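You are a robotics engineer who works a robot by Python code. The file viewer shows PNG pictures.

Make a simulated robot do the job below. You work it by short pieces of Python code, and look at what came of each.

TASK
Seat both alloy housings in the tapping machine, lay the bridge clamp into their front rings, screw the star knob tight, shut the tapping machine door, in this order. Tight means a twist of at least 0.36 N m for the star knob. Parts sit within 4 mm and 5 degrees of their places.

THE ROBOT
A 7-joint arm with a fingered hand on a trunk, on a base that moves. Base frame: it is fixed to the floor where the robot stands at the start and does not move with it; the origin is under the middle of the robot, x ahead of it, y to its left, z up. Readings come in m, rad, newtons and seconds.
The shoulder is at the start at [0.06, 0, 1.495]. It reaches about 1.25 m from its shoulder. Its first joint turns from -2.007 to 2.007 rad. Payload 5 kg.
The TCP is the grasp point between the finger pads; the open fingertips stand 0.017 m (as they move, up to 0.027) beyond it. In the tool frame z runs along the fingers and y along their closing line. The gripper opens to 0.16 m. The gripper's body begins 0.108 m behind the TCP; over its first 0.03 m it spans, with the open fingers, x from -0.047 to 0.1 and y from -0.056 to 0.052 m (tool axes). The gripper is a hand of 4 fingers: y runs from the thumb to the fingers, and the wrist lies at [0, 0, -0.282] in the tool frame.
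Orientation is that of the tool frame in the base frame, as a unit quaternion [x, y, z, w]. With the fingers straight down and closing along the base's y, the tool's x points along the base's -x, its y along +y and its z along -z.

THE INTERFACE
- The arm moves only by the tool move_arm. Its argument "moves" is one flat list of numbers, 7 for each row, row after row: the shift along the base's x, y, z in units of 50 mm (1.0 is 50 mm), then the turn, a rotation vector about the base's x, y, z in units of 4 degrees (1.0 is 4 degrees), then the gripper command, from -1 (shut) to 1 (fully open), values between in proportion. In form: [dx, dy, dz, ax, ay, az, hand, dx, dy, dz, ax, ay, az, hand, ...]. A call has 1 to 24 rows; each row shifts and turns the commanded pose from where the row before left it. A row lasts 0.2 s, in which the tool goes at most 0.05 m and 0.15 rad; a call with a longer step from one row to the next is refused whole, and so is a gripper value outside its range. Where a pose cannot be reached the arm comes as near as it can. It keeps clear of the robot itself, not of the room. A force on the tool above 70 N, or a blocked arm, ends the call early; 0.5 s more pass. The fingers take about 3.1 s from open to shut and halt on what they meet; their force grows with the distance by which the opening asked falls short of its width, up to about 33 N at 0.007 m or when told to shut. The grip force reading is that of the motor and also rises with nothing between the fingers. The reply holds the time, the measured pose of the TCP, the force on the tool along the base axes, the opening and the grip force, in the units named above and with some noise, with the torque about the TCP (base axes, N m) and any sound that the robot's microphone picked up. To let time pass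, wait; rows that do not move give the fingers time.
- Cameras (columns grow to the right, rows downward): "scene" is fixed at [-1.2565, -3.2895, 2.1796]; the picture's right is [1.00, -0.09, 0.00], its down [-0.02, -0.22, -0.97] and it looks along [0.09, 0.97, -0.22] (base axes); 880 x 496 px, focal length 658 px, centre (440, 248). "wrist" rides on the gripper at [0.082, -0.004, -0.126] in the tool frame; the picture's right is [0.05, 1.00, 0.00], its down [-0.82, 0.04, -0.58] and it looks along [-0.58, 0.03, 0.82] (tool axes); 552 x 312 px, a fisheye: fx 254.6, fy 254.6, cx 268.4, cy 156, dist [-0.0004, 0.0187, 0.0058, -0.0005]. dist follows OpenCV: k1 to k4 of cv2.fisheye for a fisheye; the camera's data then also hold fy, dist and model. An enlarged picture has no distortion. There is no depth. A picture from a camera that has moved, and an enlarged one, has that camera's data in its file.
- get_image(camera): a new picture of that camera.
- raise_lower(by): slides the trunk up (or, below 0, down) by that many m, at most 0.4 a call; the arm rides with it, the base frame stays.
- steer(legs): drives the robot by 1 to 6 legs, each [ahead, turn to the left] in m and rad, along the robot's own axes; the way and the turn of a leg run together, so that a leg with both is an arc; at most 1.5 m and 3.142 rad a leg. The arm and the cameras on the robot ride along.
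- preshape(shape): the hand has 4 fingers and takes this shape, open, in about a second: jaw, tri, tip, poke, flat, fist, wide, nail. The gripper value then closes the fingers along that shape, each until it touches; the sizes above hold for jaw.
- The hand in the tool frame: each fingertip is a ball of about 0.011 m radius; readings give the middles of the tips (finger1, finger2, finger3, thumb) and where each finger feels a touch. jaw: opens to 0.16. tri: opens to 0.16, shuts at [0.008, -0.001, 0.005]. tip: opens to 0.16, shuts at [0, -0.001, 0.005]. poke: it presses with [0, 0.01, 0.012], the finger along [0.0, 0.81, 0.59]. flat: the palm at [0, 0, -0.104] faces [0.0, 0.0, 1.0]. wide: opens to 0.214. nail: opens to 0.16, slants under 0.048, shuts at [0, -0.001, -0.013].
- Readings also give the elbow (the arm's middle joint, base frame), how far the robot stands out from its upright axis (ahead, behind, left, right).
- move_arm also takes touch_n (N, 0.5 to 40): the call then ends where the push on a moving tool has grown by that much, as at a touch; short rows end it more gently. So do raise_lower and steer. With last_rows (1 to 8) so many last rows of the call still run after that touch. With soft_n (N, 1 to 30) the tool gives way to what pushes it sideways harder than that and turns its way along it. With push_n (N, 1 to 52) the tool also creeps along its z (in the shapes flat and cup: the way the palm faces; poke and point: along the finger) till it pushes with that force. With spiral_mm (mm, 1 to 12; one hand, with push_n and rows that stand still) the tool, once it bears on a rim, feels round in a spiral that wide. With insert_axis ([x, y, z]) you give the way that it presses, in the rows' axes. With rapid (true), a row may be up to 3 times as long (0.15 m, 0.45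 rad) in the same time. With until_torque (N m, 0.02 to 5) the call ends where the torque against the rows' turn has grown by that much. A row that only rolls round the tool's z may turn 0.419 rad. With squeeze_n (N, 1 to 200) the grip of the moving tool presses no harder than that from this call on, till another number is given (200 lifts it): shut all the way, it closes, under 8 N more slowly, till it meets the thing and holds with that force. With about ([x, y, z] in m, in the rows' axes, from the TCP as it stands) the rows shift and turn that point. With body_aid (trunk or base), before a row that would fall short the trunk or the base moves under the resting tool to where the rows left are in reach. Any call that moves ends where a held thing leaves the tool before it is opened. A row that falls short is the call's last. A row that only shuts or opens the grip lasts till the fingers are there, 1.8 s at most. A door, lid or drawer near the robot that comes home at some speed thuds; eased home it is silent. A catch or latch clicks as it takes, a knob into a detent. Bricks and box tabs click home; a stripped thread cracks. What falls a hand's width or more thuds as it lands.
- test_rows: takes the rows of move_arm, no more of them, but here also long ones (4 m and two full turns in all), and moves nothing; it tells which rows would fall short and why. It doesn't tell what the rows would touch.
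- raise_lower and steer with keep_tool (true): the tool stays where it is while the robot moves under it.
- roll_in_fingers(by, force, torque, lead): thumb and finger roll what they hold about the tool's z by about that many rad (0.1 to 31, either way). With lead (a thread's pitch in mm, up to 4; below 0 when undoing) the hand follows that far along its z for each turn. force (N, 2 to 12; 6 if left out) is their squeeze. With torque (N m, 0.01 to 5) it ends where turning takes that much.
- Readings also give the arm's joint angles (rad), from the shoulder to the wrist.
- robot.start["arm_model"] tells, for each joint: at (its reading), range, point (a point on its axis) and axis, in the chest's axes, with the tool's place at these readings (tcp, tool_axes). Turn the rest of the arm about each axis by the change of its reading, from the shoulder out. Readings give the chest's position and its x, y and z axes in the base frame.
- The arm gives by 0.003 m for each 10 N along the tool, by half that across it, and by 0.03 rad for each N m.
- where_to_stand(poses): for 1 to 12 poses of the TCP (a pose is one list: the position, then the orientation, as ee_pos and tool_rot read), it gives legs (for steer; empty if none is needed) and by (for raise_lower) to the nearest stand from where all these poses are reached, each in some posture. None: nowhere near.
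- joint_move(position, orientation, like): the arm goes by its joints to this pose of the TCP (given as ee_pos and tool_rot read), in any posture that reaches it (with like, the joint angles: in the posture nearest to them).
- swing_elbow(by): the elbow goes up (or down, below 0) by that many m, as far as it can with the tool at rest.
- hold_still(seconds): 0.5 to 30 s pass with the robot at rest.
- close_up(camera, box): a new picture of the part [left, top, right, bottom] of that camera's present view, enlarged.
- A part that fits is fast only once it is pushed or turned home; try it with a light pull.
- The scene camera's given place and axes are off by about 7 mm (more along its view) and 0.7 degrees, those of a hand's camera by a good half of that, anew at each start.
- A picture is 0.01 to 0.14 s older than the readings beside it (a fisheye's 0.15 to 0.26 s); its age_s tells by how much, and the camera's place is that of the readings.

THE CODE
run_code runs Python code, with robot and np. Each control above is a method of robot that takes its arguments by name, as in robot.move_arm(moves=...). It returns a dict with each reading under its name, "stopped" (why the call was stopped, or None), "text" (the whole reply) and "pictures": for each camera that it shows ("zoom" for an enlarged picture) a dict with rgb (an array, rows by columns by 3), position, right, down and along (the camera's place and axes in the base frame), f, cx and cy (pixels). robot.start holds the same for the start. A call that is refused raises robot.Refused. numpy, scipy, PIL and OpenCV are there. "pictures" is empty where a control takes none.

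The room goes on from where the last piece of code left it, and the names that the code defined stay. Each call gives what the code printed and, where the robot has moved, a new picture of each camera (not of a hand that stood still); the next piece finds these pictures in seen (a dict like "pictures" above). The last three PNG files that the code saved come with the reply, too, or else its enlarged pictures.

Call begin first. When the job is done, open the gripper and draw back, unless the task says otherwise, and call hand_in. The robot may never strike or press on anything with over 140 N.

Request:
begin()

```text
The code runs in /workdir/runs/start0.
clock: 0.0
ee_pos: [0.2814, 0.4611, 1.8117]
tool_rot: [0.0, 1.0, 0.0, 0.0]
ft_force: [0.3, 0.3, -0.2]
moment: [0.02, 0.0, -0.03]
opening: 0.1599
gripper_force: 0.0
shape: jaw
fingertips: [[0.0297, 0.0891, 0.0068], [0.0007, 0.0902, 0.0072], [-0.0309, 0.0903, 0.007], [0.0001, -0.0923, 0.0039]]
joint angles: [0.127, 0.141, 1.415, 1.41, -0.14, 1.709, -0.304]
elbow: [0.141, 0.0337, 1.9885]
trunk travel left (down, up): [-0.85, 0.14]
robot x, y, heading: [-0.0007, 0.0023, -0.001]
stands out: [0.335, 0.31, 0.563, 0.35]
chest position: [-0.0001, -0.0005, 1.4954]
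chest axes: [[1.0, 0.0, 0.0], [0.0, 1.0, -0.0002], [0.0, 0.0002, 1.0]]
at 0 s; pictures: scene, wrist
```

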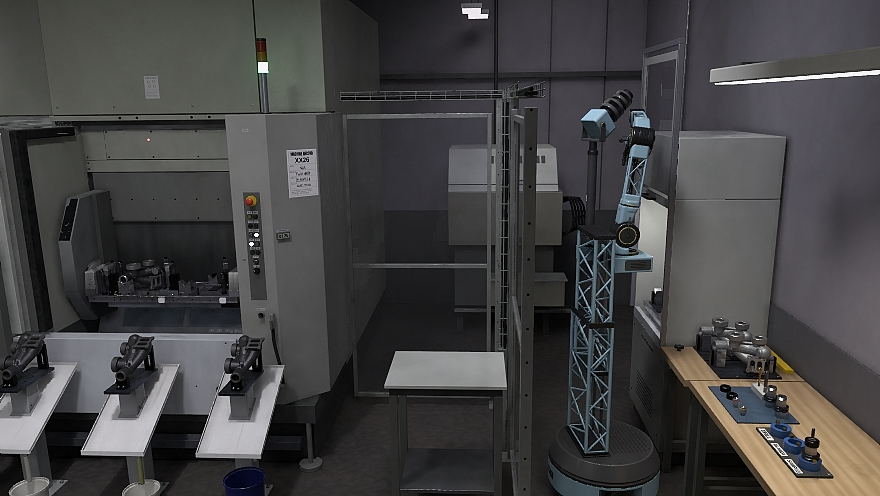

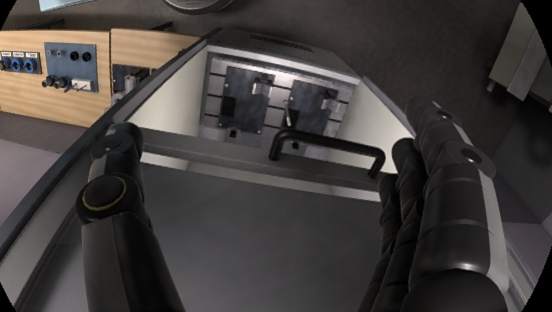

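```python
import json
for k,v in robot.start.items():
    if k!='pictures': print(k, v)
for c,p in robot.start['pictures'].items():
    print(c,{k:(v if k!='rgb' else v.shape) for k,v in p.items()})
r=robot.close_up(camera='scene',box=[660,290,880,496])
r=robot.close_up(camera='scene',box=[560,20,800,400])
print(r['text'])
```

```text
stopped None
text clock: 0.0
ee_pos: [0.2814, 0.4611, 1.8117]
tool_rot: [0.0, 1.0, 0.0, 0.0]
ft_force: [0.3, 0.3, -0.2]
moment: [0.02, 0.0, -0.03]
opening: 0.1599
gripper_force: 0.0
shape: jaw
fingertips: [[0.0297, 0.0891, 0.0068], [0.0007, 0.0902, 0.0072], [-0.0309, 0.0903, 0.007], [0.0001, -0.0923, 0.0039]]
joint angles: [0.127, 0.141, 1.415, 1.41, -0.14, 1.709, -0.304]
elbow: [0.141, 0.0337, 1.9885]
trunk travel left (down, up): [-0.85, 0.14]
robot x, y, heading: [-0.0007, 0.0023, -0.001]
stands out: [0.335, 0.31, 0.563, 0.35]
chest position: [-0.0001, -0.0005, 1.4954]
chest axes: [[1.0, 0.0, 0.0], [0.0, 1.0, -0.0002], [0.0, 0.0002, 1.0]]
clock 0.0
ee_pos [0.2814, 0.4611, 1.8117]
tool_rot [0.0, 1.0, 0.0, 0.0]
ft_force [0.3, 0.3, -0.2]
moment [0.02, 0.0, -0.03]
opening 0.1599
gripper_force 0.0
shape jaw
fingertips [[0.0297, 0.0891, 0.0068], [0.0007, 0.0902, 0.0072], [-0.0309, 0.0903, 0.007], [0.0001, -0.0923, 0.0039]]
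joint angles [0.127, 0.141, 1.415, 1.41, -0.14, 1.709, -0.304]
elbow [0.141, 0.0337, 1.9885]
trunk travel left (down, up) [-0.85, 0.14]
robot x, y, heading [-0.0007, 0.0023, -0.001]
stands out [0.335, 0.31, 0.563, 0.35]
chest position [-0.0001, -0.0005, 1.4954]
chest axes [[1.0, 0.0, 0.0], [0.0, 1.0, -0.0002], [0.0, 0.0002, 1.0]]
arm_model {'at': [0.12758, 0.14085, 1.41511, 1.4097, -0.14032, 1.70833, -0.30439], 'range': [[-1.95477, 1.95477], [-0.31416, 2.70526], [-2.56563, 2.56563], [0.03491, 2.56563], [-2.86234, 2.86234], [-2.00713, 2.00713], [-3.00197, 3.00197]], 'point': [[0.06, -0.0003, -0.0999], [0.06, -0.0003, 0.0001], [0.0808, -0.003, 0.1484], [0.1414, 0.0321, 0.4934], [0.1892, 0.164, 0.5561], [0.2822, 0.4601, 0.5992], [0.2822, 0.4602, 0.5292]], 'axis': [[0.0, 0.0002, -1.0], [0.1273, 0.9919, 0.0002], [0.1391, -0.0181, 0.9901], [-0.9504, 0.2784, 0.1386], [0.2968, 0.945, 0.1376], [-0.954, 0.2997, 0.0001], [0.0001, 0.0004, -1.0]], 'slides': [False, False, False, False, False, False, False], 'tcp': [0.2822, 0.4603, 0.3175], 'tool_axes': [[-1.0, -0.0001, -0.0001], [-0.0001, 1.0, 0.0004], [0.0001, 0.0004, -1.0]]}
scene {'position': array([-1.2565, -3.2895,  2.1796]), 'right': array([ 0.9957, -0.0927,  0.    ]), 'down': array([-0.0208, -0.2239, -0.9744]), 'along': array([ 0.0903,  0.9702, -0.2248]), 'f': 657.7, 'cx': 440.0, 'cy': 248.0, 'age_s': 0.084, 'rgb': (496, 880, 3)}
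wrist {'position': array([0.2006, 0.4562, 1.9383]), 'right': array([-5.100e-02,  9.987e-01,  9.000e-04]), 'down': array([0.8139, 0.041 , 0.5796]), 'along': array([ 0.5788,  0.0303, -0.815 ]), 'f': 254.6, 'cx': 268.4, 'cy': 156.0, 'fy': 254.6, 'dist': array([-0.0004,  0.0187,  0.0058, -0.0005]), 'model': 'fisheye', 'age_s': 0.224, 'rgb': (312, 552, 3)}
1.31 times; it has an f, cx and cy of its own
at 0 s; pictures: 002_zoom.png, 003_zoom.png
```

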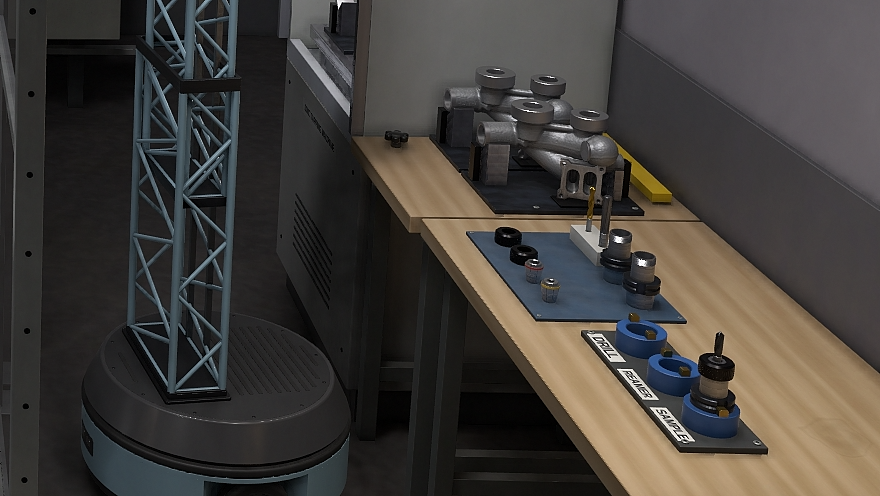

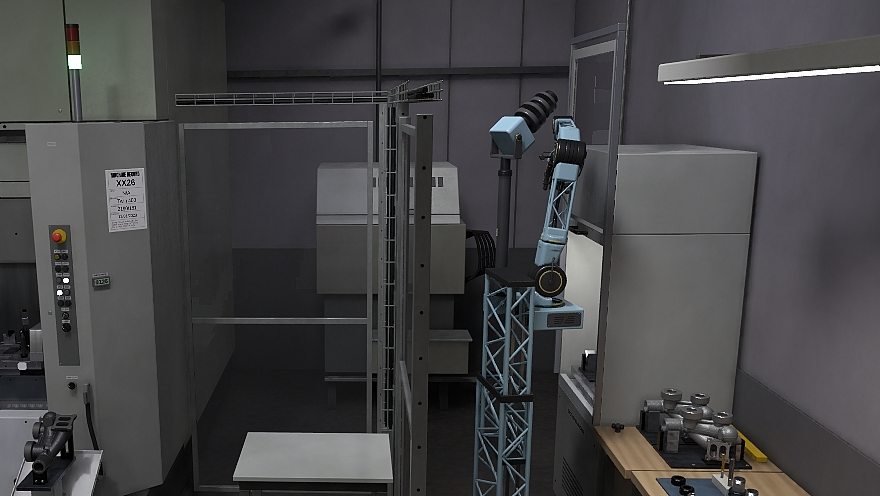

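```python
r=robot.close_up(camera='scene',box=[665,305,812,388])
r=robot.close_up(camera='wrist',box=[170,20,400,170])
r=robot.close_up(camera='wrist',box=[0,10,220,140])
print(r['text'])
print({k:(v if k!='rgb' else v.shape) for k,v in r['pictures']['zoom'].items()})
```

```text
1.04 times; it has an f, cx and cy of its own
{'position': array([0.2006, 0.4562, 1.9383]), 'right': array([-5.100e-02,  9.987e-01,  9.000e-04]), 'down': array([0.8139, 0.041 , 0.5796]), 'along': array([ 0.5788,  0.0303, -0.815 ]), 'f': 265.3, 'cx': 568.7, 'cy': 568.7, 'age_s': 0.224, 'rgb': (552, 552, 3)}
at 0 s; pictures: 004_zoom.png, 005_zoom.png, 006_zoom.png
```

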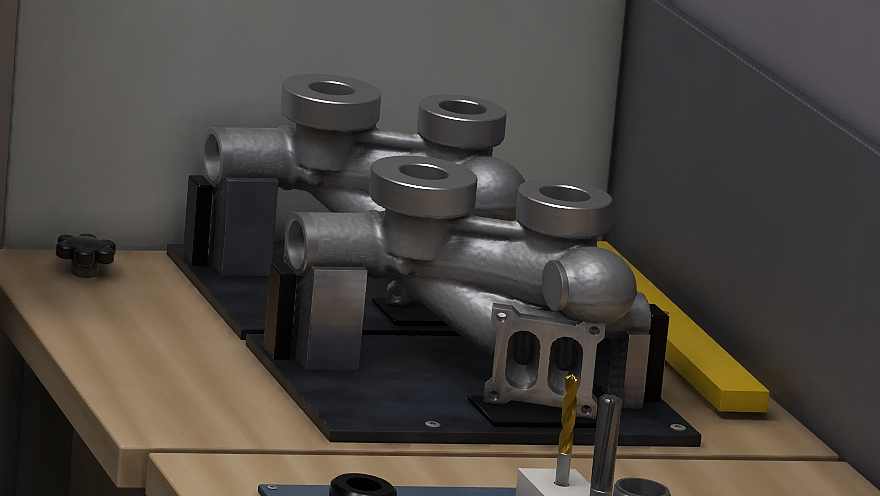

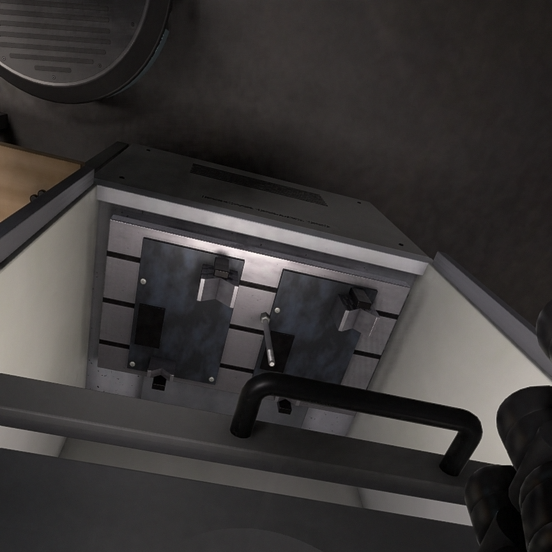

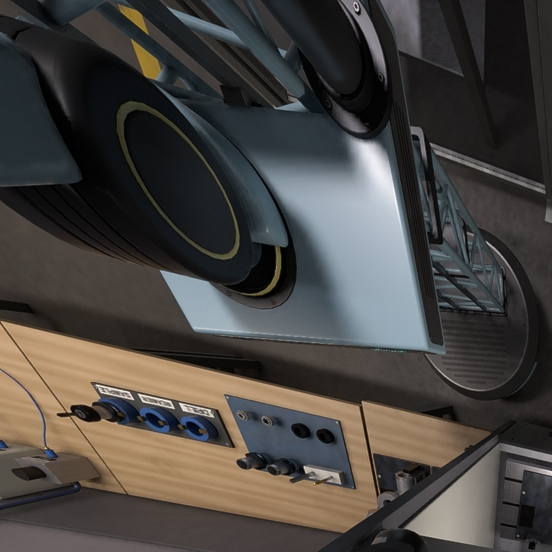

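```python
import cv2
from PIL import Image, ImageDraw
from scipy.spatial.transform import Rotation as Rot
np.set_printoptions(precision=4,suppress=True)
def ray(p,u,v):
    x=(u-p['cx'])/p['f']; y=(v-p['cy'])/p.get('fy',p['f'])
    if p.get('model')=='fisheye':
        td=np.hypot(x,y); k=p['dist']; t=td
        for _ in range(20):
            f=t*(1+k[0]*t**2+k[1]*t**4+k[2]*t**6+k[3]*t**8)-td
            df=1+3*k[0]*t**2+5*k[1]*t**4+7*k[2]*t**6+9*k[3]*t**8
            t-=f/df
        s=np.sin(t)/td if td>1e-9 else 1
        d=np.array([x*s,y*s,np.cos(t)])
    else:
        d=np.array([x,y,1.]); d/=np.linalg.norm(d)
    w=d[0]*np.array(p['right'])+d[1]*np.array(p['down'])+d[2]*np.array(p['along'])
    return np.array(p['position']), w/np.linalg.norm(w)
def proj(p,X):
    X=np.atleast_2d(X)-np.array(p['position'])
    x=X@np.array(p['right']); y=X@np.array(p['down']); z=X@np.array(p['along'])
    if p.get('model')=='fisheye':
        r=np.hypot(x,y); t=np.arctan2(r,z); k=p['dist']
        td=t*(1+k[0]*t**2+k[1]*t**4+k[2]*t**6+k[3]*t**8)
        s=td/np.maximum(r,1e-12)
        return np.c_[p['cx']+p['f']*x*s,p['cy']+p['fy']*y*s]
    return np.c_[p['cx']+p['f']*x/z,p['cy']+p['f']*y/z]
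def tri(*obs):
    A=np.zeros((3,3)); b=np.zeros(3); rs=[]
    for p,u,v in obs:
        o,d=ray(p,u,v); M=np.eye(3)-np.outer(d,d); A+=M; b+=M@o; rs.append((o,M))
    X=np.linalg.solve(A,b)
    return X,[round(float(np.linalg.norm(M@(X-o))),4) for o,M in rs]
def onz(p,u,v,z,ax=2):
    o,d=ray(p,u,v); return o+d*(z-o[ax])/d[ax]
S0=robot.start['pictures']['scene']; W0=robot.start['pictures']['wrist']
Z=r['pictures']['zoom']
print('mat corner',tri((S0,707.8,386),(Z,225,395)),tri((S0,737,423),(Z,225,395)))
print(tri((S0,707.8,386),(Z,339,420)), tri((S0,737,423),(Z,225,395)), tri((S0,800,424),(Z,250,466)))
print('bench corner', tri((S0,684,383),(Z,363,402)))
for uv in [(679,350),(662,347),(720,323),(737,338),(790,374),(804,381)]:
    print(uv,onz(S0,*uv,0.85))
import os; print(os.listdir('.'))
```

```text
mat corner (array([ 0.2603, -0.6326,  0.9021]), [0.0411, 0.0411]) (array([ 0.2985, -0.7807,  0.7844]), [0.0113, 0.0113])
(array([ 0.3577, -0.4044,  0.7836]), [0.0126, 0.0126]) (array([ 0.2985, -0.7807,  0.7844]), [0.0113, 0.0113]) (array([ 0.549 , -0.8363,  0.7972]), [0.0083, 0.0083])
bench corner (array([ 0.2906, -0.3049,  0.7573]), [0.0184, 0.0184])
(679, 350) [ 0.3312 -0.0999  0.85  ]
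(662, 347) [ 0.2585 -0.0495  0.85  ]
(720, 323) [0.7694 0.2934 0.85  ]
(737, 338) [0.7375 0.0433 0.85  ]
(790, 374) [ 0.7346 -0.4525  0.85  ]
(804, 381) [ 0.7517 -0.536   0.85  ]
['now.json', '.link', '.new', '.mark', '.shown', 'printed.txt', 'pics']
at 0 s; pictures: none, as the robot has not moved
```

```python
ST={}
def upd(r):
    global last
    last=r
    return r
last=robot.start
def pose(r=None):
    r=r or last
    return np.array(r['ee_pos']), Rot.from_quat(r['tool_rot'])
def short(r):
    ks=['clock','ee_pos','tool_rot','ft_force','moment','opening','gripper_force','joint angles','elbow','trunk travel left (down, up)','robot x, y, heading']
    print('stopped:',r['stopped'],'|',' | '.join(f"{k}={r[k]}" for k in ks if k in r))
    for l in r['text'].split('\n'):
        if not any(l.startswith(k) for k in ks+['chest','stands','fingertips','shape']): print('   >',l)
G=[1.0]
def rows_to(p,R=None,g=None,step=0.04,astep=0.12,p0=None,R0=None,n=None):
    pc,Rc=pose()
    if p0 is None: p0=pc
    if R0 is None: R0=Rc
    if R is None: R=R0
    if g is None: g=G[0]
    dp=np.array(p)-p0; dr=(R*R0.inv()).as_rotvec()
    if n is None: n=max(1,int(np.ceil(max(np.linalg.norm(dp)/step,np.linalg.norm(dr)/astep))))
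    return [list(dp/n/0.05)+list(np.degrees(dr/n)/4)+[g] for _ in range(n)]
def flat(rows): return [float(x) for r in rows for x in r]
def go(p,R=None,g=None,step=0.04,astep=0.12,quiet=False,**kw):
    if g is not None: G[0]=g
    rows=rows_to(p,R,None,step,astep)
    for i in range(0,len(rows),24):
        r=upd(robot.move_arm(moves=flat(rows[i:i+24]),**kw))
        if r['stopped']: break
    if not quiet: short(r)
    return r
def test(p,R=None):
    rows=rows_to(p,R,None,0.1,0.3)
    r=robot.test_rows(moves=flat(rows)); print(r['text']); return r
def snap(cam='wrist'):
    r=robot.get_image(camera=cam); return r['pictures'][cam]
def zoom(box,cam='wrist'):
    r=robot.close_up(camera=cam,box=box); return r['pictures']['zoom']
r=go([0.20,0.55,1.75])
print(r['text'])
```

```text
stopped: None | clock=1.5 | ee_pos=[0.202, 0.5479, 1.7489] | tool_rot=[0.0, 1.0, -0.001, 0.0] | ft_force=[-0.6, 0.4, 1.1] | moment=[0.0, 0.03, 0.02] | opening=0.1599 | gripper_force=0.1 | joint angles=[-0.325, 0.302, 1.293, 1.436, -0.291, 1.62, 0.021] | elbow=[0.1977, 0.0913, 1.9669] | trunk travel left (down, up)=[-0.85, 0.14] | robot x, y, heading=[-0.0007, 0.0023, -0.001]
   > joints allow a turn about the tool's z of: [3.142, -3.491]
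clock: 1.5
ee_pos: [0.202, 0.5479, 1.7489]
tool_rot: [0.0, 1.0, -0.001, 0.0]
ft_force: [-0.6, 0.4, 1.1]
moment: [0.0, 0.03, 0.02]
opening: 0.1599
gripper_force: 0.1
shape: jaw
fingertips: [[0.0297, 0.0907, 0.0058], [0.0, 0.0901, 0.0056], [-0.0296, 0.0902, 0.0067], [0.0001, -0.0923, 0.0039]]
joint angles: [-0.325, 0.302, 1.293, 1.436, -0.291, 1.62, 0.021]
elbow: [0.1977, 0.0913, 1.9669]
joints allow a turn about the tool's z of: [3.142, -3.491]
trunk travel left (down, up): [-0.85, 0.14]
robot x, y, heading: [-0.0007, 0.0023, -0.001]
stands out: [0.31, 0.31, 0.651, 0.35]
chest position: [0.0001, -0.0009, 1.4954]
chest axes: [[1.0, 0.0, -0.0002], [0.0, 1.0, 0.0001], [0.0002, -0.0001, 1.0]]
at 2 s; pictures: scene, wrist
```

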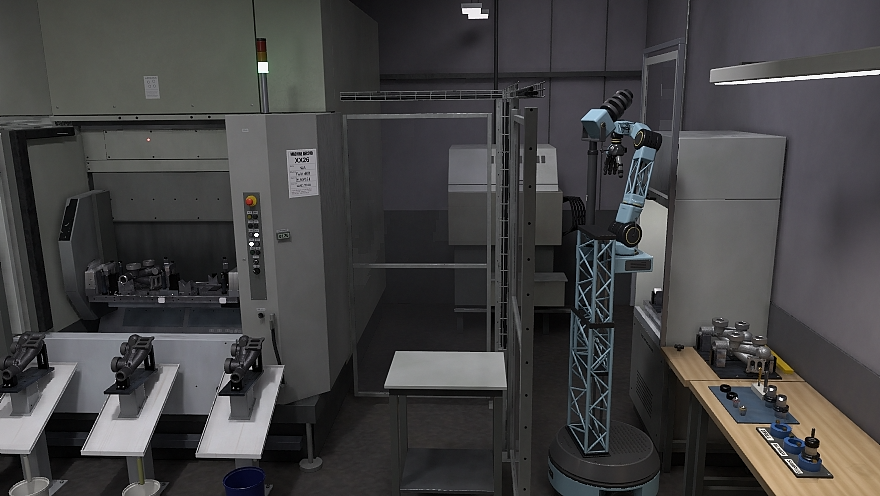

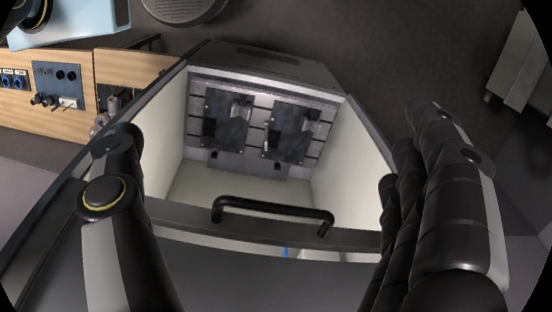

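```python
W1=seen['wrist']
def save(p,name,scale=1,pts=None,box=None):
    im=Image.fromarray(p['rgb'].astype(np.uint8))
    ox=oy=0
    if box is not None:
        im=im.crop(box); ox,oy=box[:2]
    if scale!=1: im=im.resize((int(im.width*scale),int(im.height*scale)),Image.LANCZOS)
    if pts is not None:
        d=ImageDraw.Draw(im)
        for (u,v) in proj(p,pts):
            u=(u-ox+.5)*scale-.5; v=(v-oy+.5)*scale-.5
            d.line([u-4,v,u+4,v],fill=(255,0,0)); d.line([u,v-4,u,v+4],fill=(255,0,0))
    im.save(name)
save(W0,'a.png',2.5); save(W1,'b.png',2.5)
```

```text
at 2 s; pictures: a.png, b.png
```

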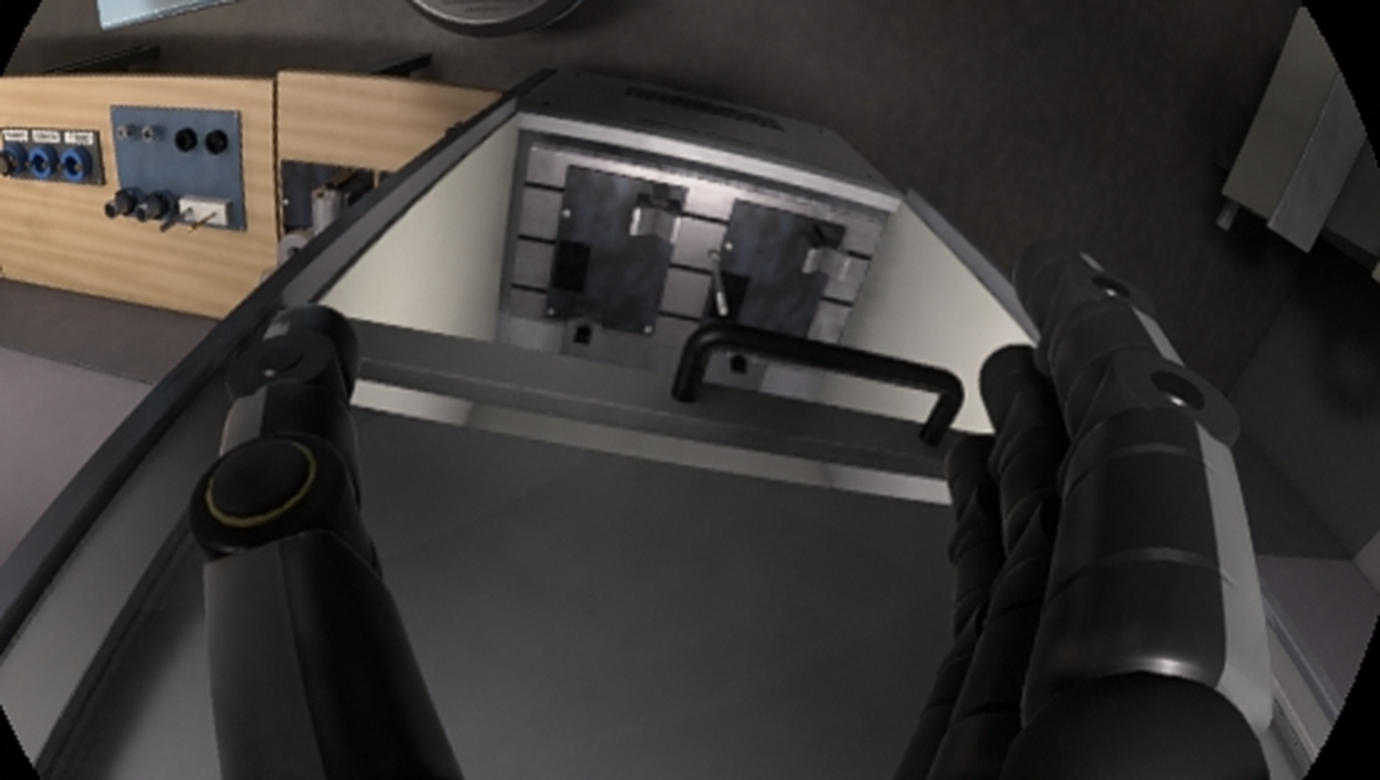

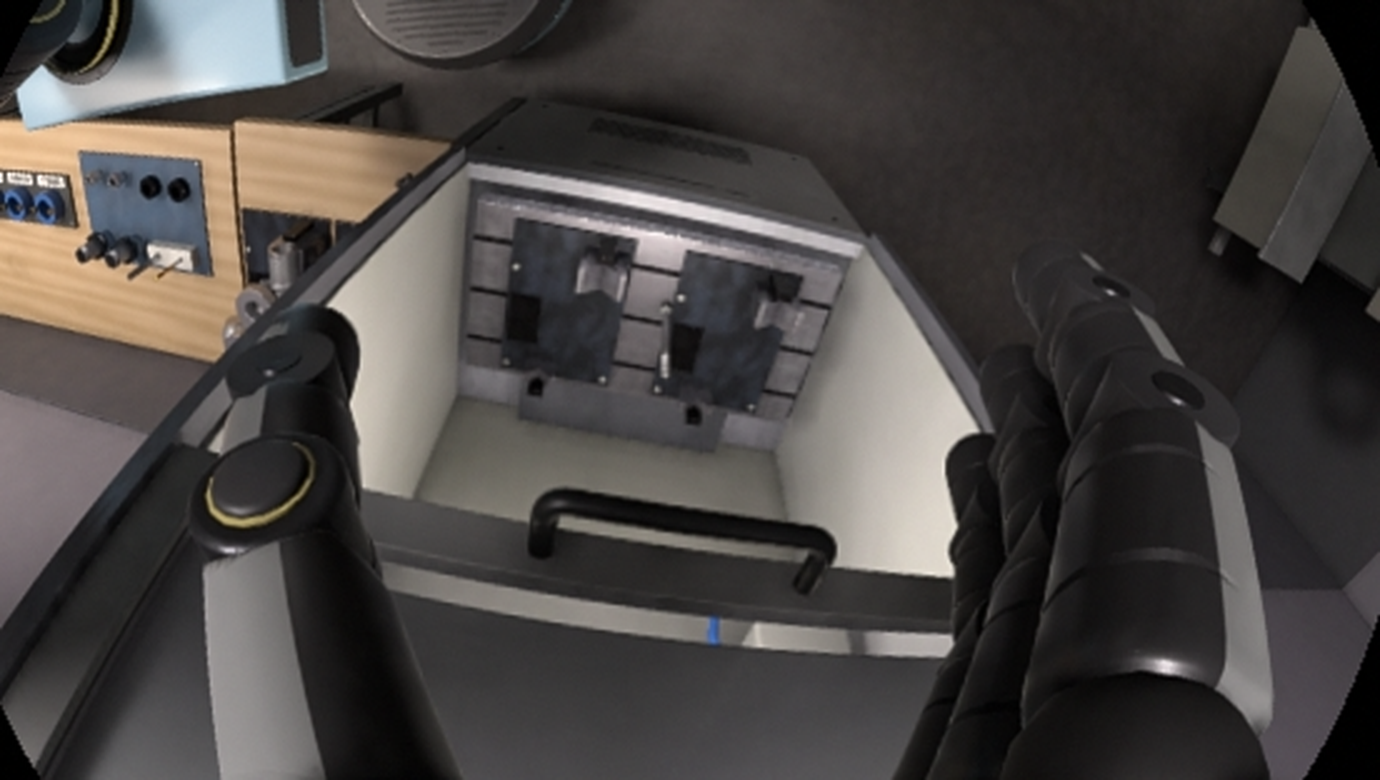

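```python
def sc(p,u,v,s,box=(0,0)): return (p,(u+.5)/s-.5+box[0],(v+.5)/s-.5+box[1])
for n,a,b in [('handle foot R',(684,397),(540,552)),('handle foot L',(931,440),(803,587)),('handle cornerR',(706,335),(555,500)),('handle cornerL',(951,381),(825,540)),
   ('sill R',(520,114),(468,165)),('sill L',(897,208),(862,250)),('bolt1',(566,213),(516,267)),('bolt2',(647,329),(603,380)),('bolt3',(729,246),(681,297)),('stud top',(724,312),(665,374)),('stud foot',(714,256),(667,308)),
   ('mat c',(241,111),(201,161)),('bench c',(278,71),(236,119))]:
    print(n,tri(sc(W0,*a,2.5),sc(W1,*b,2.5)))
```

```text
handle foot R (array([0.4345, 0.4757, 1.6145]), [0.0006, 0.0006])
handle foot L (array([0.4624, 0.6511, 1.6154]), [0.0008, 0.0008])
handle cornerR (array([0.3942, 0.4871, 1.6058]), [0.0001, 0.0001])
handle cornerL (array([0.4169, 0.6557, 1.6105]), [0.0013, 0.0013])
sill R (array([0.423 , 0.1857, 0.7574]), [0.0018, 0.0018])
sill L (array([0.6044, 0.9767, 0.6362]), [0.0005, 0.0005])
bolt1 (array([0.5996, 0.2816, 0.823 ]), [0.0005, 0.0005])
bolt2 (array([0.8446, 0.4403, 0.82  ]), [0.0005, 0.0005])
bolt3 (array([0.6565, 0.5884, 0.8121]), [0.0015, 0.0015])
stud top (array([0.6721, 0.5622, 1.0508]), [0.0024, 0.0024])
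stud foot (array([0.6796, 0.5624, 0.8131]), [0.0003, 0.0003])
mat c (array([ 0.3736, -0.4357,  0.7489]), [0.0007, 0.0007])
bench c (array([ 0.3068, -0.3738,  0.677 ]), [0.0013, 0.0013])
at 2 s; pictures: none, as the robot has not moved
```

```python
r=upd(robot.raise_lower(by=-0.4)); short(r)
```

```text
stopped: None | clock=6.9 | ee_pos=[0.2022, 0.5497, 1.3511] | tool_rot=[0.0, 1.0, 0.0, 0.0] | ft_force=[0.1, 0.2, -0.9] | moment=[-0.04, 0.01, -0.02] | opening=0.1599 | gripper_force=0.1 | joint angles=[-0.316, 0.307, 1.306, 1.443, -0.297, 1.614, 0.026] | elbow=[0.2014, 0.0905, 1.5715] | trunk travel left (down, up)=[-0.45, 0.54] | robot x, y, heading=[-0.0007, 0.0023, -0.001]
at 7 s; pictures: scene, wrist
```

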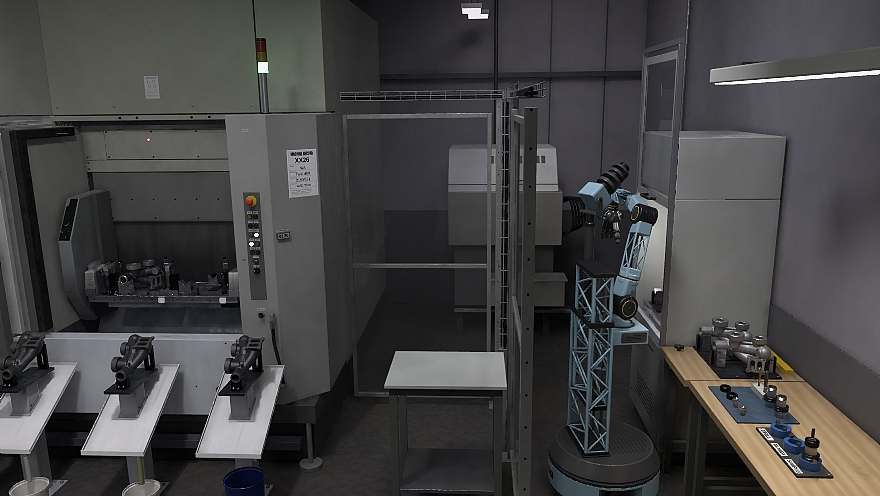

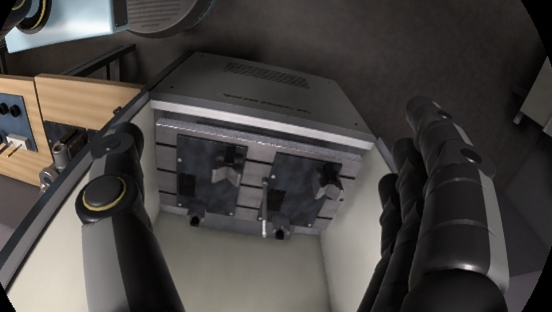

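```python
W2=seen['wrist']
RD=Rot.from_quat([0,1,0,0])
def Rz(d): return Rot.from_euler('z',d,degrees=True)
def Ry(d): return Rot.from_euler('y',d,degrees=True)
def Rx(d): return Rot.from_euler('x',d,degrees=True)
r=go([0.30,0.55,1.30],Rz(-9)*Ry(-55)*RD)
W3=snap(); save(W3,'a.png',2.5); save(W2,'b.png',2.5)
```

```text
stopped: None | clock=9.2 | ee_pos=[0.2991, 0.5489, 1.2978] | tool_rot=[0.068, 0.884, -0.036, 0.462] | ft_force=[0.1, -0.2, 0.2] | moment=[0.0, -0.02, 0.05] | opening=0.1599 | gripper_force=0.1 | joint angles=[-0.73, 0.312, 1.016, 1.73, -1.148, 1.695, 0.485] | elbow=[0.166, 0.1424, 1.5639] | trunk travel left (down, up)=[-0.45, 0.54] | robot x, y, heading=[-0.0007, 0.0023, -0.001]
   > joints allow a turn about the tool's z of: [2.443, -3.491]
at 9 s; pictures: scene, wrist, a.png, b.png
```

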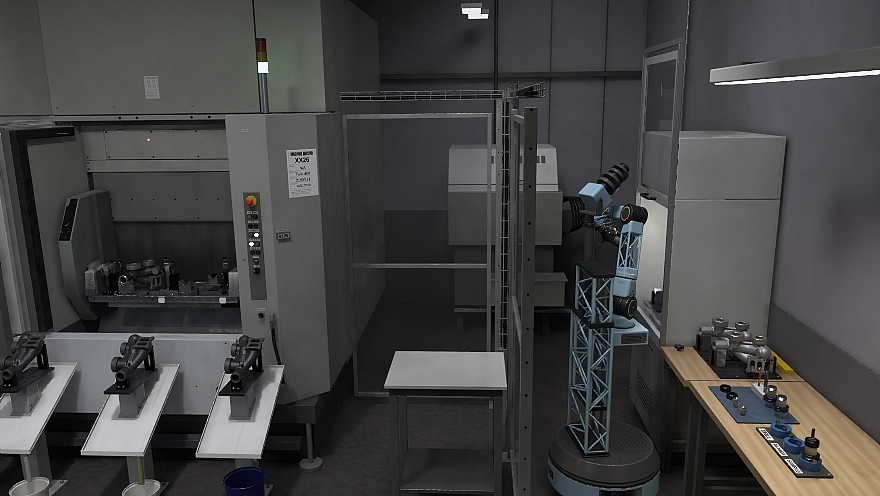

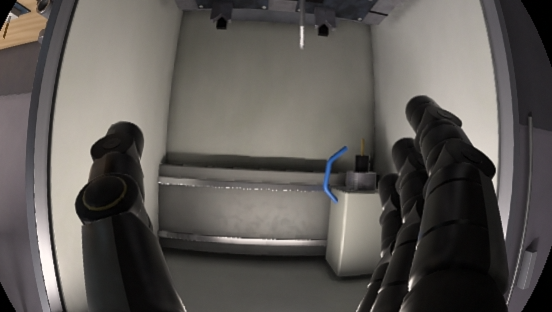

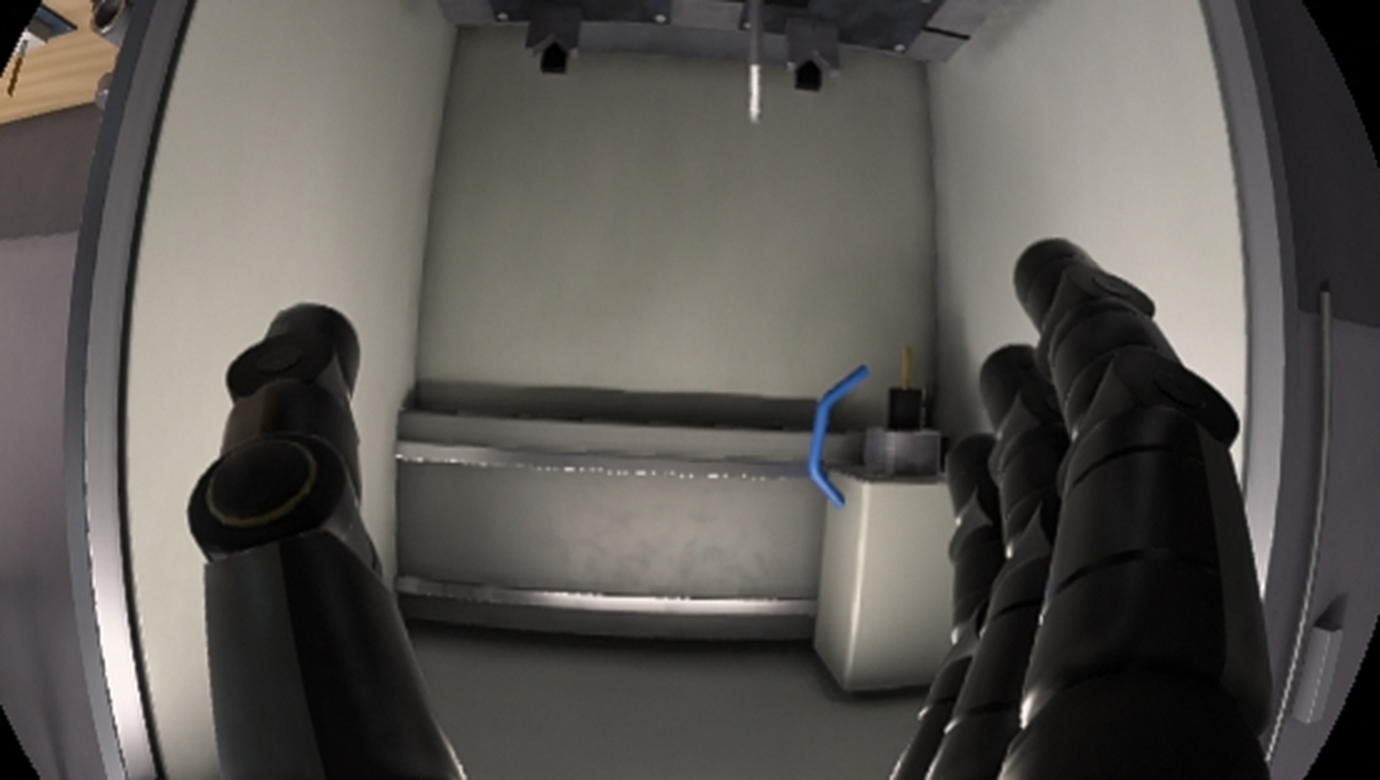

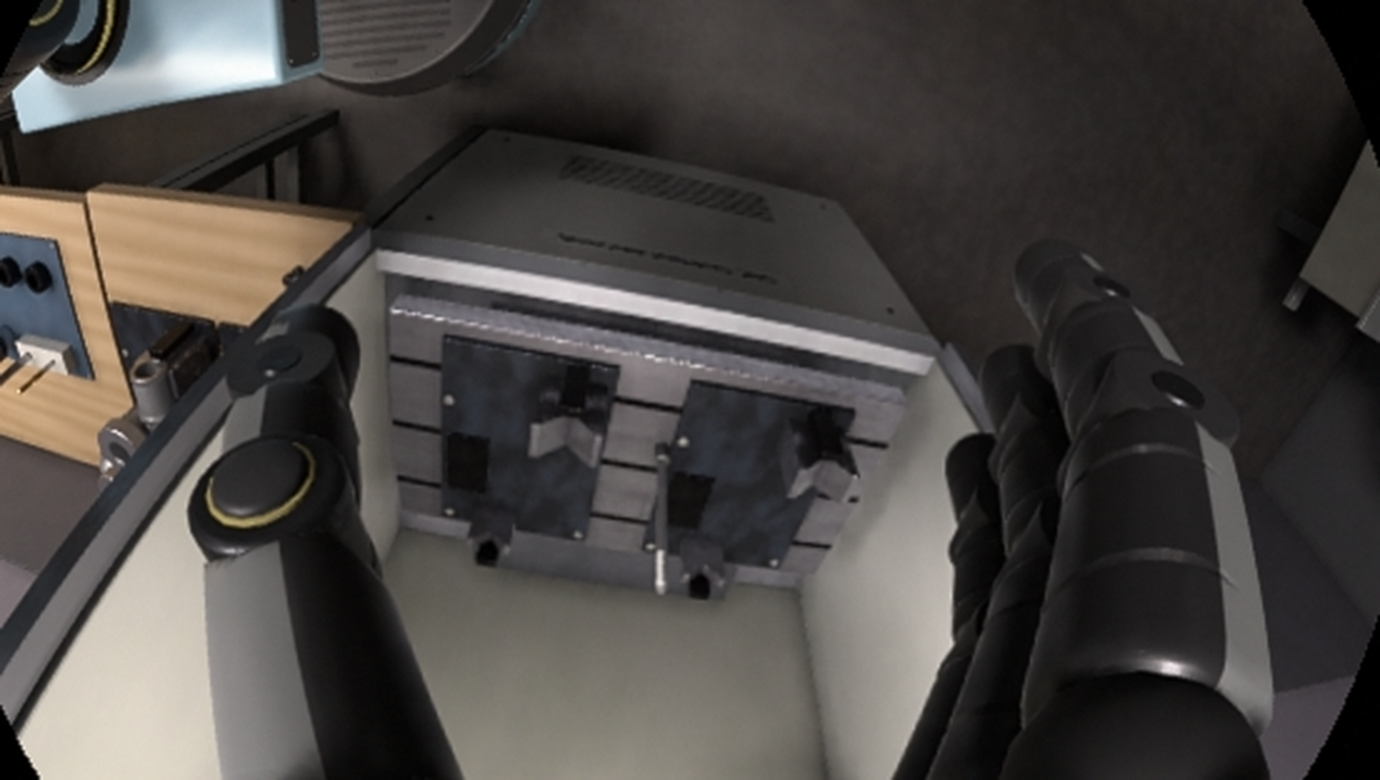

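```python
r=go([0.36,0.45,1.20],Rz(0)*Ry(-55)*RD)
W4=snap(); save(W4,'a.png',2.5)
```

```text
stopped: None | clock=10.5 | ee_pos=[0.3588, 0.4497, 1.1966] | tool_rot=[0.001, 0.887, -0.003, 0.462] | ft_force=[-0.1, 0.1, 0.3] | moment=[-0.01, 0.0, -0.04] | opening=0.1599 | gripper_force=0.1 | joint angles=[-0.457, 0.047, 0.984, 2.168, -1.141, 1.161, 0.487] | elbow=[0.0861, 0.0516, 1.589] | trunk travel left (down, up)=[-0.45, 0.54] | robot x, y, heading=[-0.0007, 0.0023, -0.001]
   > joints allow a turn about the tool's z of: [2.443, -3.491]
at 11 s; pictures: scene, wrist, a.png
```

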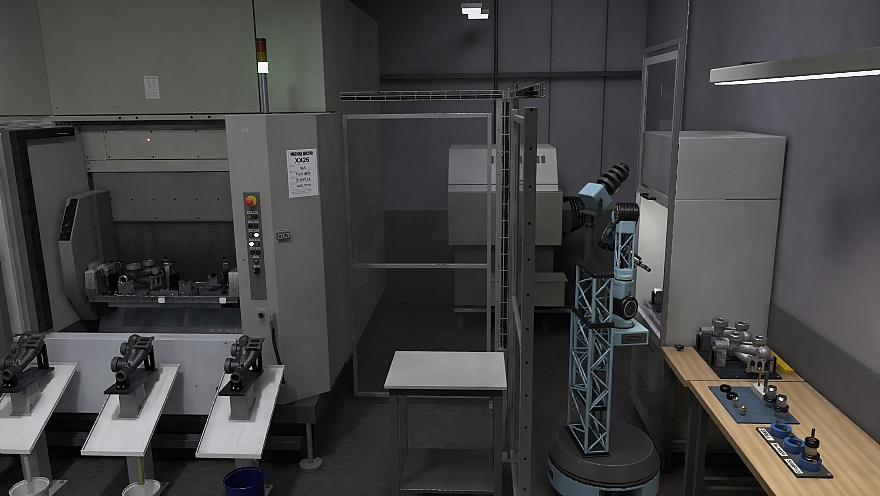

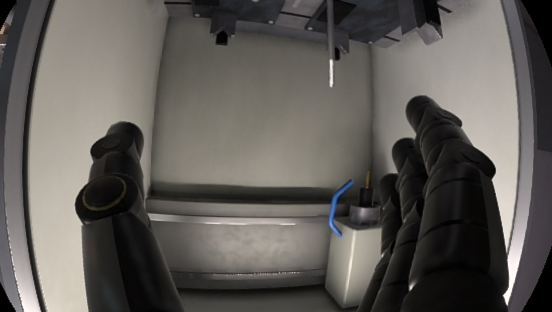

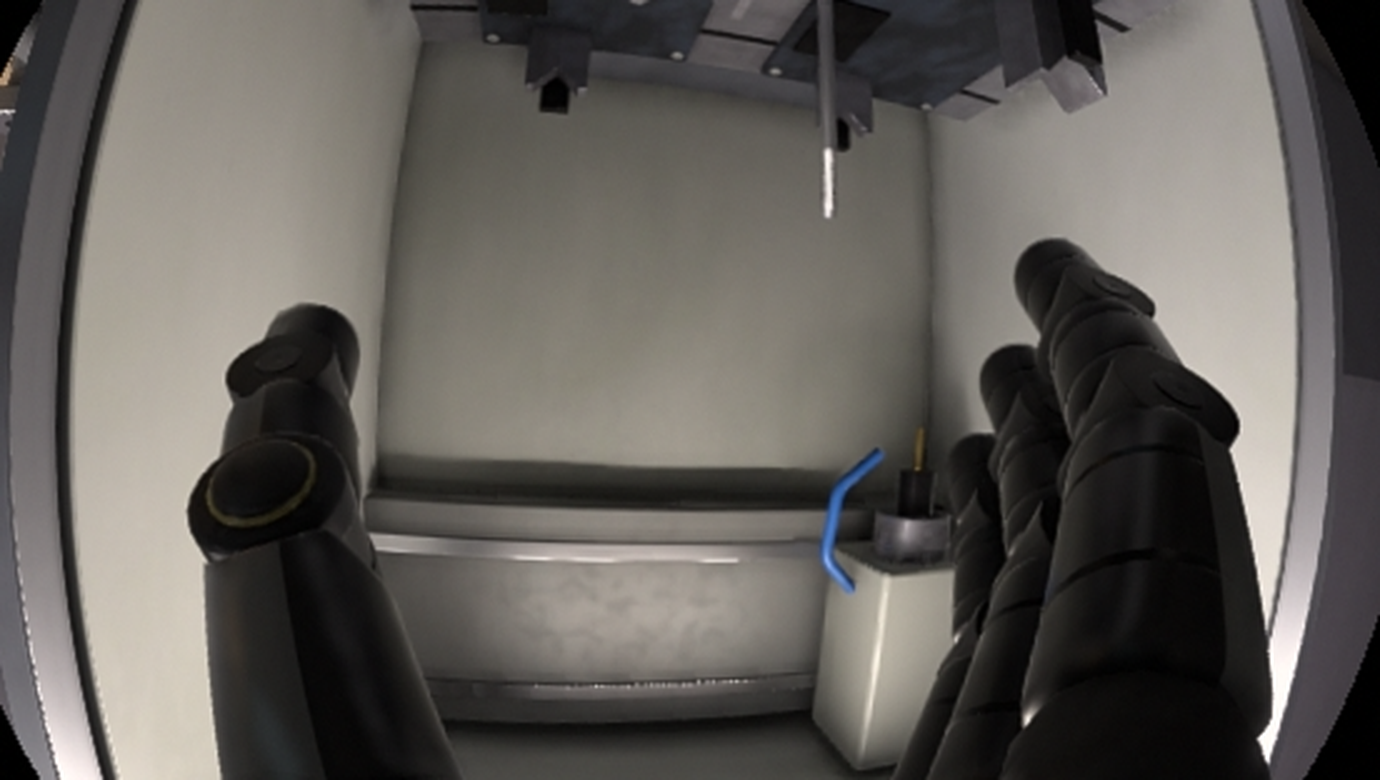

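```python
for n,a,b in [('tap tip',(907,348),(921,429)),('hose tip',(866,370),(880,452)),('hose bend',(815,467),(828,556)),('head corner',(866,481),(890,574)),('head top',(847,688),(860,768)),('stud top',(755,120),(828,215)),
  ('back R',(458,28),(424,43)),('back L',(928,62),(926,113)),('rail R',(400,455),(368,541)),('bolt',(661,18),(678,56))]:
    print(n,tri(sc(W3,*a,2.5),sc(W4,*b,2.5)))
for n,a,b,c in [('sill R',(520,114),(468,165),(377,251)),('sill L',(897,208),(862,250),(935,358)),('bolt1',(566,213),(516,267),(449,400)),('bolt2',(647,329),(603,380),(578,535)),('bolt3',(729,246),(681,297),(682,442)),('stud top',(724,312),(665,374),(660,590)),('bench c',(278,71),(236,119),(88,194))]:
    print(n,tri(sc(W0,*a,2.5),sc(W1,*b,2.5),sc(W2,*c,2.5)))
```

```text
tap tip (array([0.9191, 0.7615, 1.239 ]), [0.005, 0.005])
hose tip (array([0.9231, 0.7114, 1.268 ]), [0.0052, 0.0052])
hose bend (array([0.9059, 0.6518, 1.3878]), [0.0038, 0.0038])
head corner (array([0.8372, 0.7027, 1.3918]), [0.0051, 0.0051])
head top (array([0.8551, 0.7088, 1.6489]), [0.0039, 0.0039])
stud top (array([0.6617, 0.5678, 1.0691]), [0.0038, 0.0038])
back R (array([0.9491, 0.1105, 0.7545]), [0.0045, 0.0045])
back L (array([1.0924, 0.8523, 0.7478]), [0.0033, 0.0033])
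rail R (array([0.944 , 0.0888, 1.413 ]), [0.0055, 0.0055])
bolt (array([0.8298, 0.4521, 0.8494]), [0.0051, 0.0051])
sill R (array([0.419 , 0.1892, 0.7727]), [0.0027, 0.0014, 0.0017])
sill L (array([0.5698, 0.9458, 0.7304]), [0.0085, 0.0031, 0.0092])
bolt1 (array([0.5897, 0.2868, 0.8484]), [0.0013, 0.002, 0.0008])
bolt2 (array([0.8259, 0.4427, 0.8506]), [0.0023, 0.0019, 0.0016])
bolt3 (array([0.6405, 0.5856, 0.8483]), [0.0022, 0.0031, 0.0009])
stud top (array([0.6617, 0.561 , 1.0687]), [0.0025, 0.003, 0.0006])
bench c (array([ 0.2964, -0.3011,  0.7799]), [0.0042, 0.0076, 0.004])
at 11 s; pictures: none, as the robot has not moved
```

```python
AM=robot.start['arm_model']
def fk(q,chest_p=None,chest_R=None):
    pts=[np.array(p) for p in AM['point']]+[np.array(AM['tcp'])]
    axes=[np.array(a)/np.linalg.norm(a) for a in AM['axis']]
    T=np.array(AM['tool_axes']).T
    for i in range(7):
        Rm=Rot.from_rotvec(axes[i]*(q[i]-AM['at'][i])).as_matrix()
        for j in range(i+1,8): pts[j]=pts[i]+Rm@(pts[j]-pts[i])
        for j in range(i+1,7): axes[j]=Rm@axes[j]
        T=Rm@T
    pts=np.array(pts)
    if chest_p is not None:
        pts=pts@chest_R.T+chest_p; T=chest_R@T
    return pts,T
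def armpts(r=None):
    r=r or last
    return fk(r['joint angles'],np.array(r['chest position']),np.array(r['chest axes']).T)
print(armpts()[0], last['ee_pos'], last['elbow'])
print(fk([0]*7)[0])
r=upd(robot.raise_lower(by=-0.12)); short(r)
r=go([0.45,0.45,1.15],Rz(-9)*RD)
print(armpts()[0])
```

```text
[[ 0.0604 -0.0005  0.9939]
 [ 0.0604 -0.0004  1.0939]
 [ 0.0667  0.0027  1.2435]
 [ 0.0869  0.0529  1.5914]
 [ 0.1038  0.1968  1.5404]
 [ 0.1298  0.45    1.3576]
 [ 0.1871  0.4496  1.3173]
 [ 0.3602  0.4483  1.1956]] [0.3588, 0.4497, 1.1966] [0.0861, 0.0516, 1.589]
[[ 0.06   -0.0003 -0.0999]
 [ 0.06   -0.0003  0.0001]
 [ 0.0599 -0.0003  0.1499]
 [ 0.103  -0.0004  0.4993]
 [ 0.0598 -0.0005  0.6467]
 [ 0.0597 -0.0005  0.9601]
 [ 0.0597 -0.0005  1.0301]
 [ 0.0596 -0.0006  1.2418]]
stopped: None | clock=12.6 | ee_pos=[0.3592, 0.4506, 1.0778] | tool_rot=[0.002, 0.887, -0.003, 0.461] | ft_force=[-0.7, -1.4, 0.1] | moment=[-0.04, 0.0, -0.01] | opening=0.1599 | gripper_force=0.1 | joint angles=[-0.461, 0.054, 0.984, 2.166, -1.145, 1.166, 0.494] | elbow=[0.0867, 0.0568, 1.4743] | trunk travel left (down, up)=[-0.33, 0.66] | robot x, y, heading=[-0.0007, 0.0023, -0.001]
stopped: None | clock=14.9 | ee_pos=[0.4509, 0.4484, 1.1488] | tool_rot=[0.077, 0.997, 0.005, -0.003] | ft_force=[-0.7, 0.0, 0.0] | moment=[0.03, -0.07, 0.01] | opening=0.1599 | gripper_force=0.0 | joint angles=[-0.169, 0.246, 0.836, 1.543, -0.175, 1.429, -0.401] | elbow=[0.2016, 0.0574, 1.4496] | trunk travel left (down, up)=[-0.33, 0.66] | robot x, y, heading=[-0.0007, 0.0023, -0.001]
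   > joints allow a turn about the tool's z of: [2.967, -3.316]
[[0.0601 0.0001 0.8754]
 [0.0601 0.0001 0.9754]
 [0.096  0.0062 1.1207]
 [0.202  0.0568 1.4526]
 [0.2888 0.1816 1.4746]
 [0.4526 0.4453 1.432 ]
 [0.4524 0.446  1.362 ]
 [0.4515 0.4479 1.1503]]
at 15 s; pictures: scene, wrist
```

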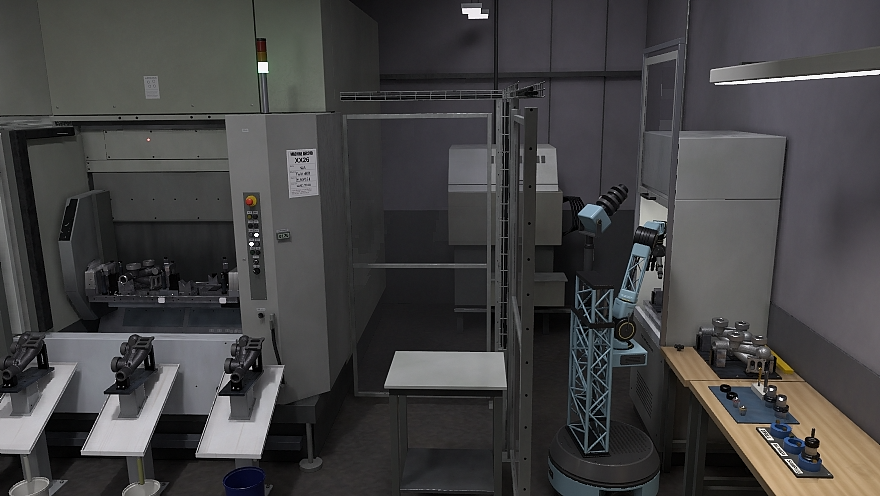

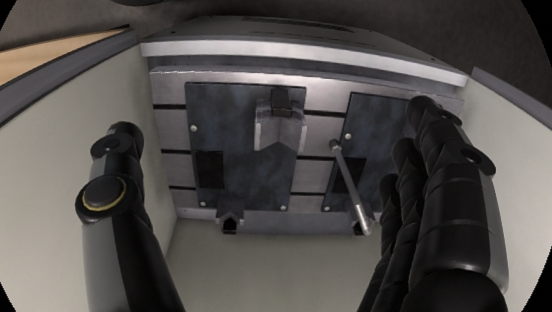

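```python
P={}
P['m1']=zoom([170,70,330,240]); P['m1b']=zoom([290,80,420,245])
for k in ['m1','m1b']: print({a:(v if a!='rgb' else v.shape) for a,v in P[k].items()})
save(P['m1'],'a.png',2); save(P['m1b'],'b.png',2)
```

```text
{'position': array([0.3698, 0.456 , 1.2756]), 'right': array([0.1046, 0.9945, 0.0096]), 'down': array([ 0.8146, -0.0912,  0.5728]), 'along': array([ 0.5706, -0.0522, -0.8196]), 'f': 754.9, 'cx': 338.8, 'cy': 279.4, 'age_s': 0.215, 'rgb': (552, 552, 3)}
{'position': array([0.3698, 0.456 , 1.2756]), 'right': array([0.1046, 0.9945, 0.0096]), 'down': array([ 0.8146, -0.0912,  0.5728]), 'along': array([ 0.5706, -0.0522, -0.8196]), 'f': 720.7, 'cx': -9.8, 'cy': 252.4, 'age_s': 0.215, 'rgb': (552, 552, 3)}
at 15 s; pictures: a.png, b.png
```

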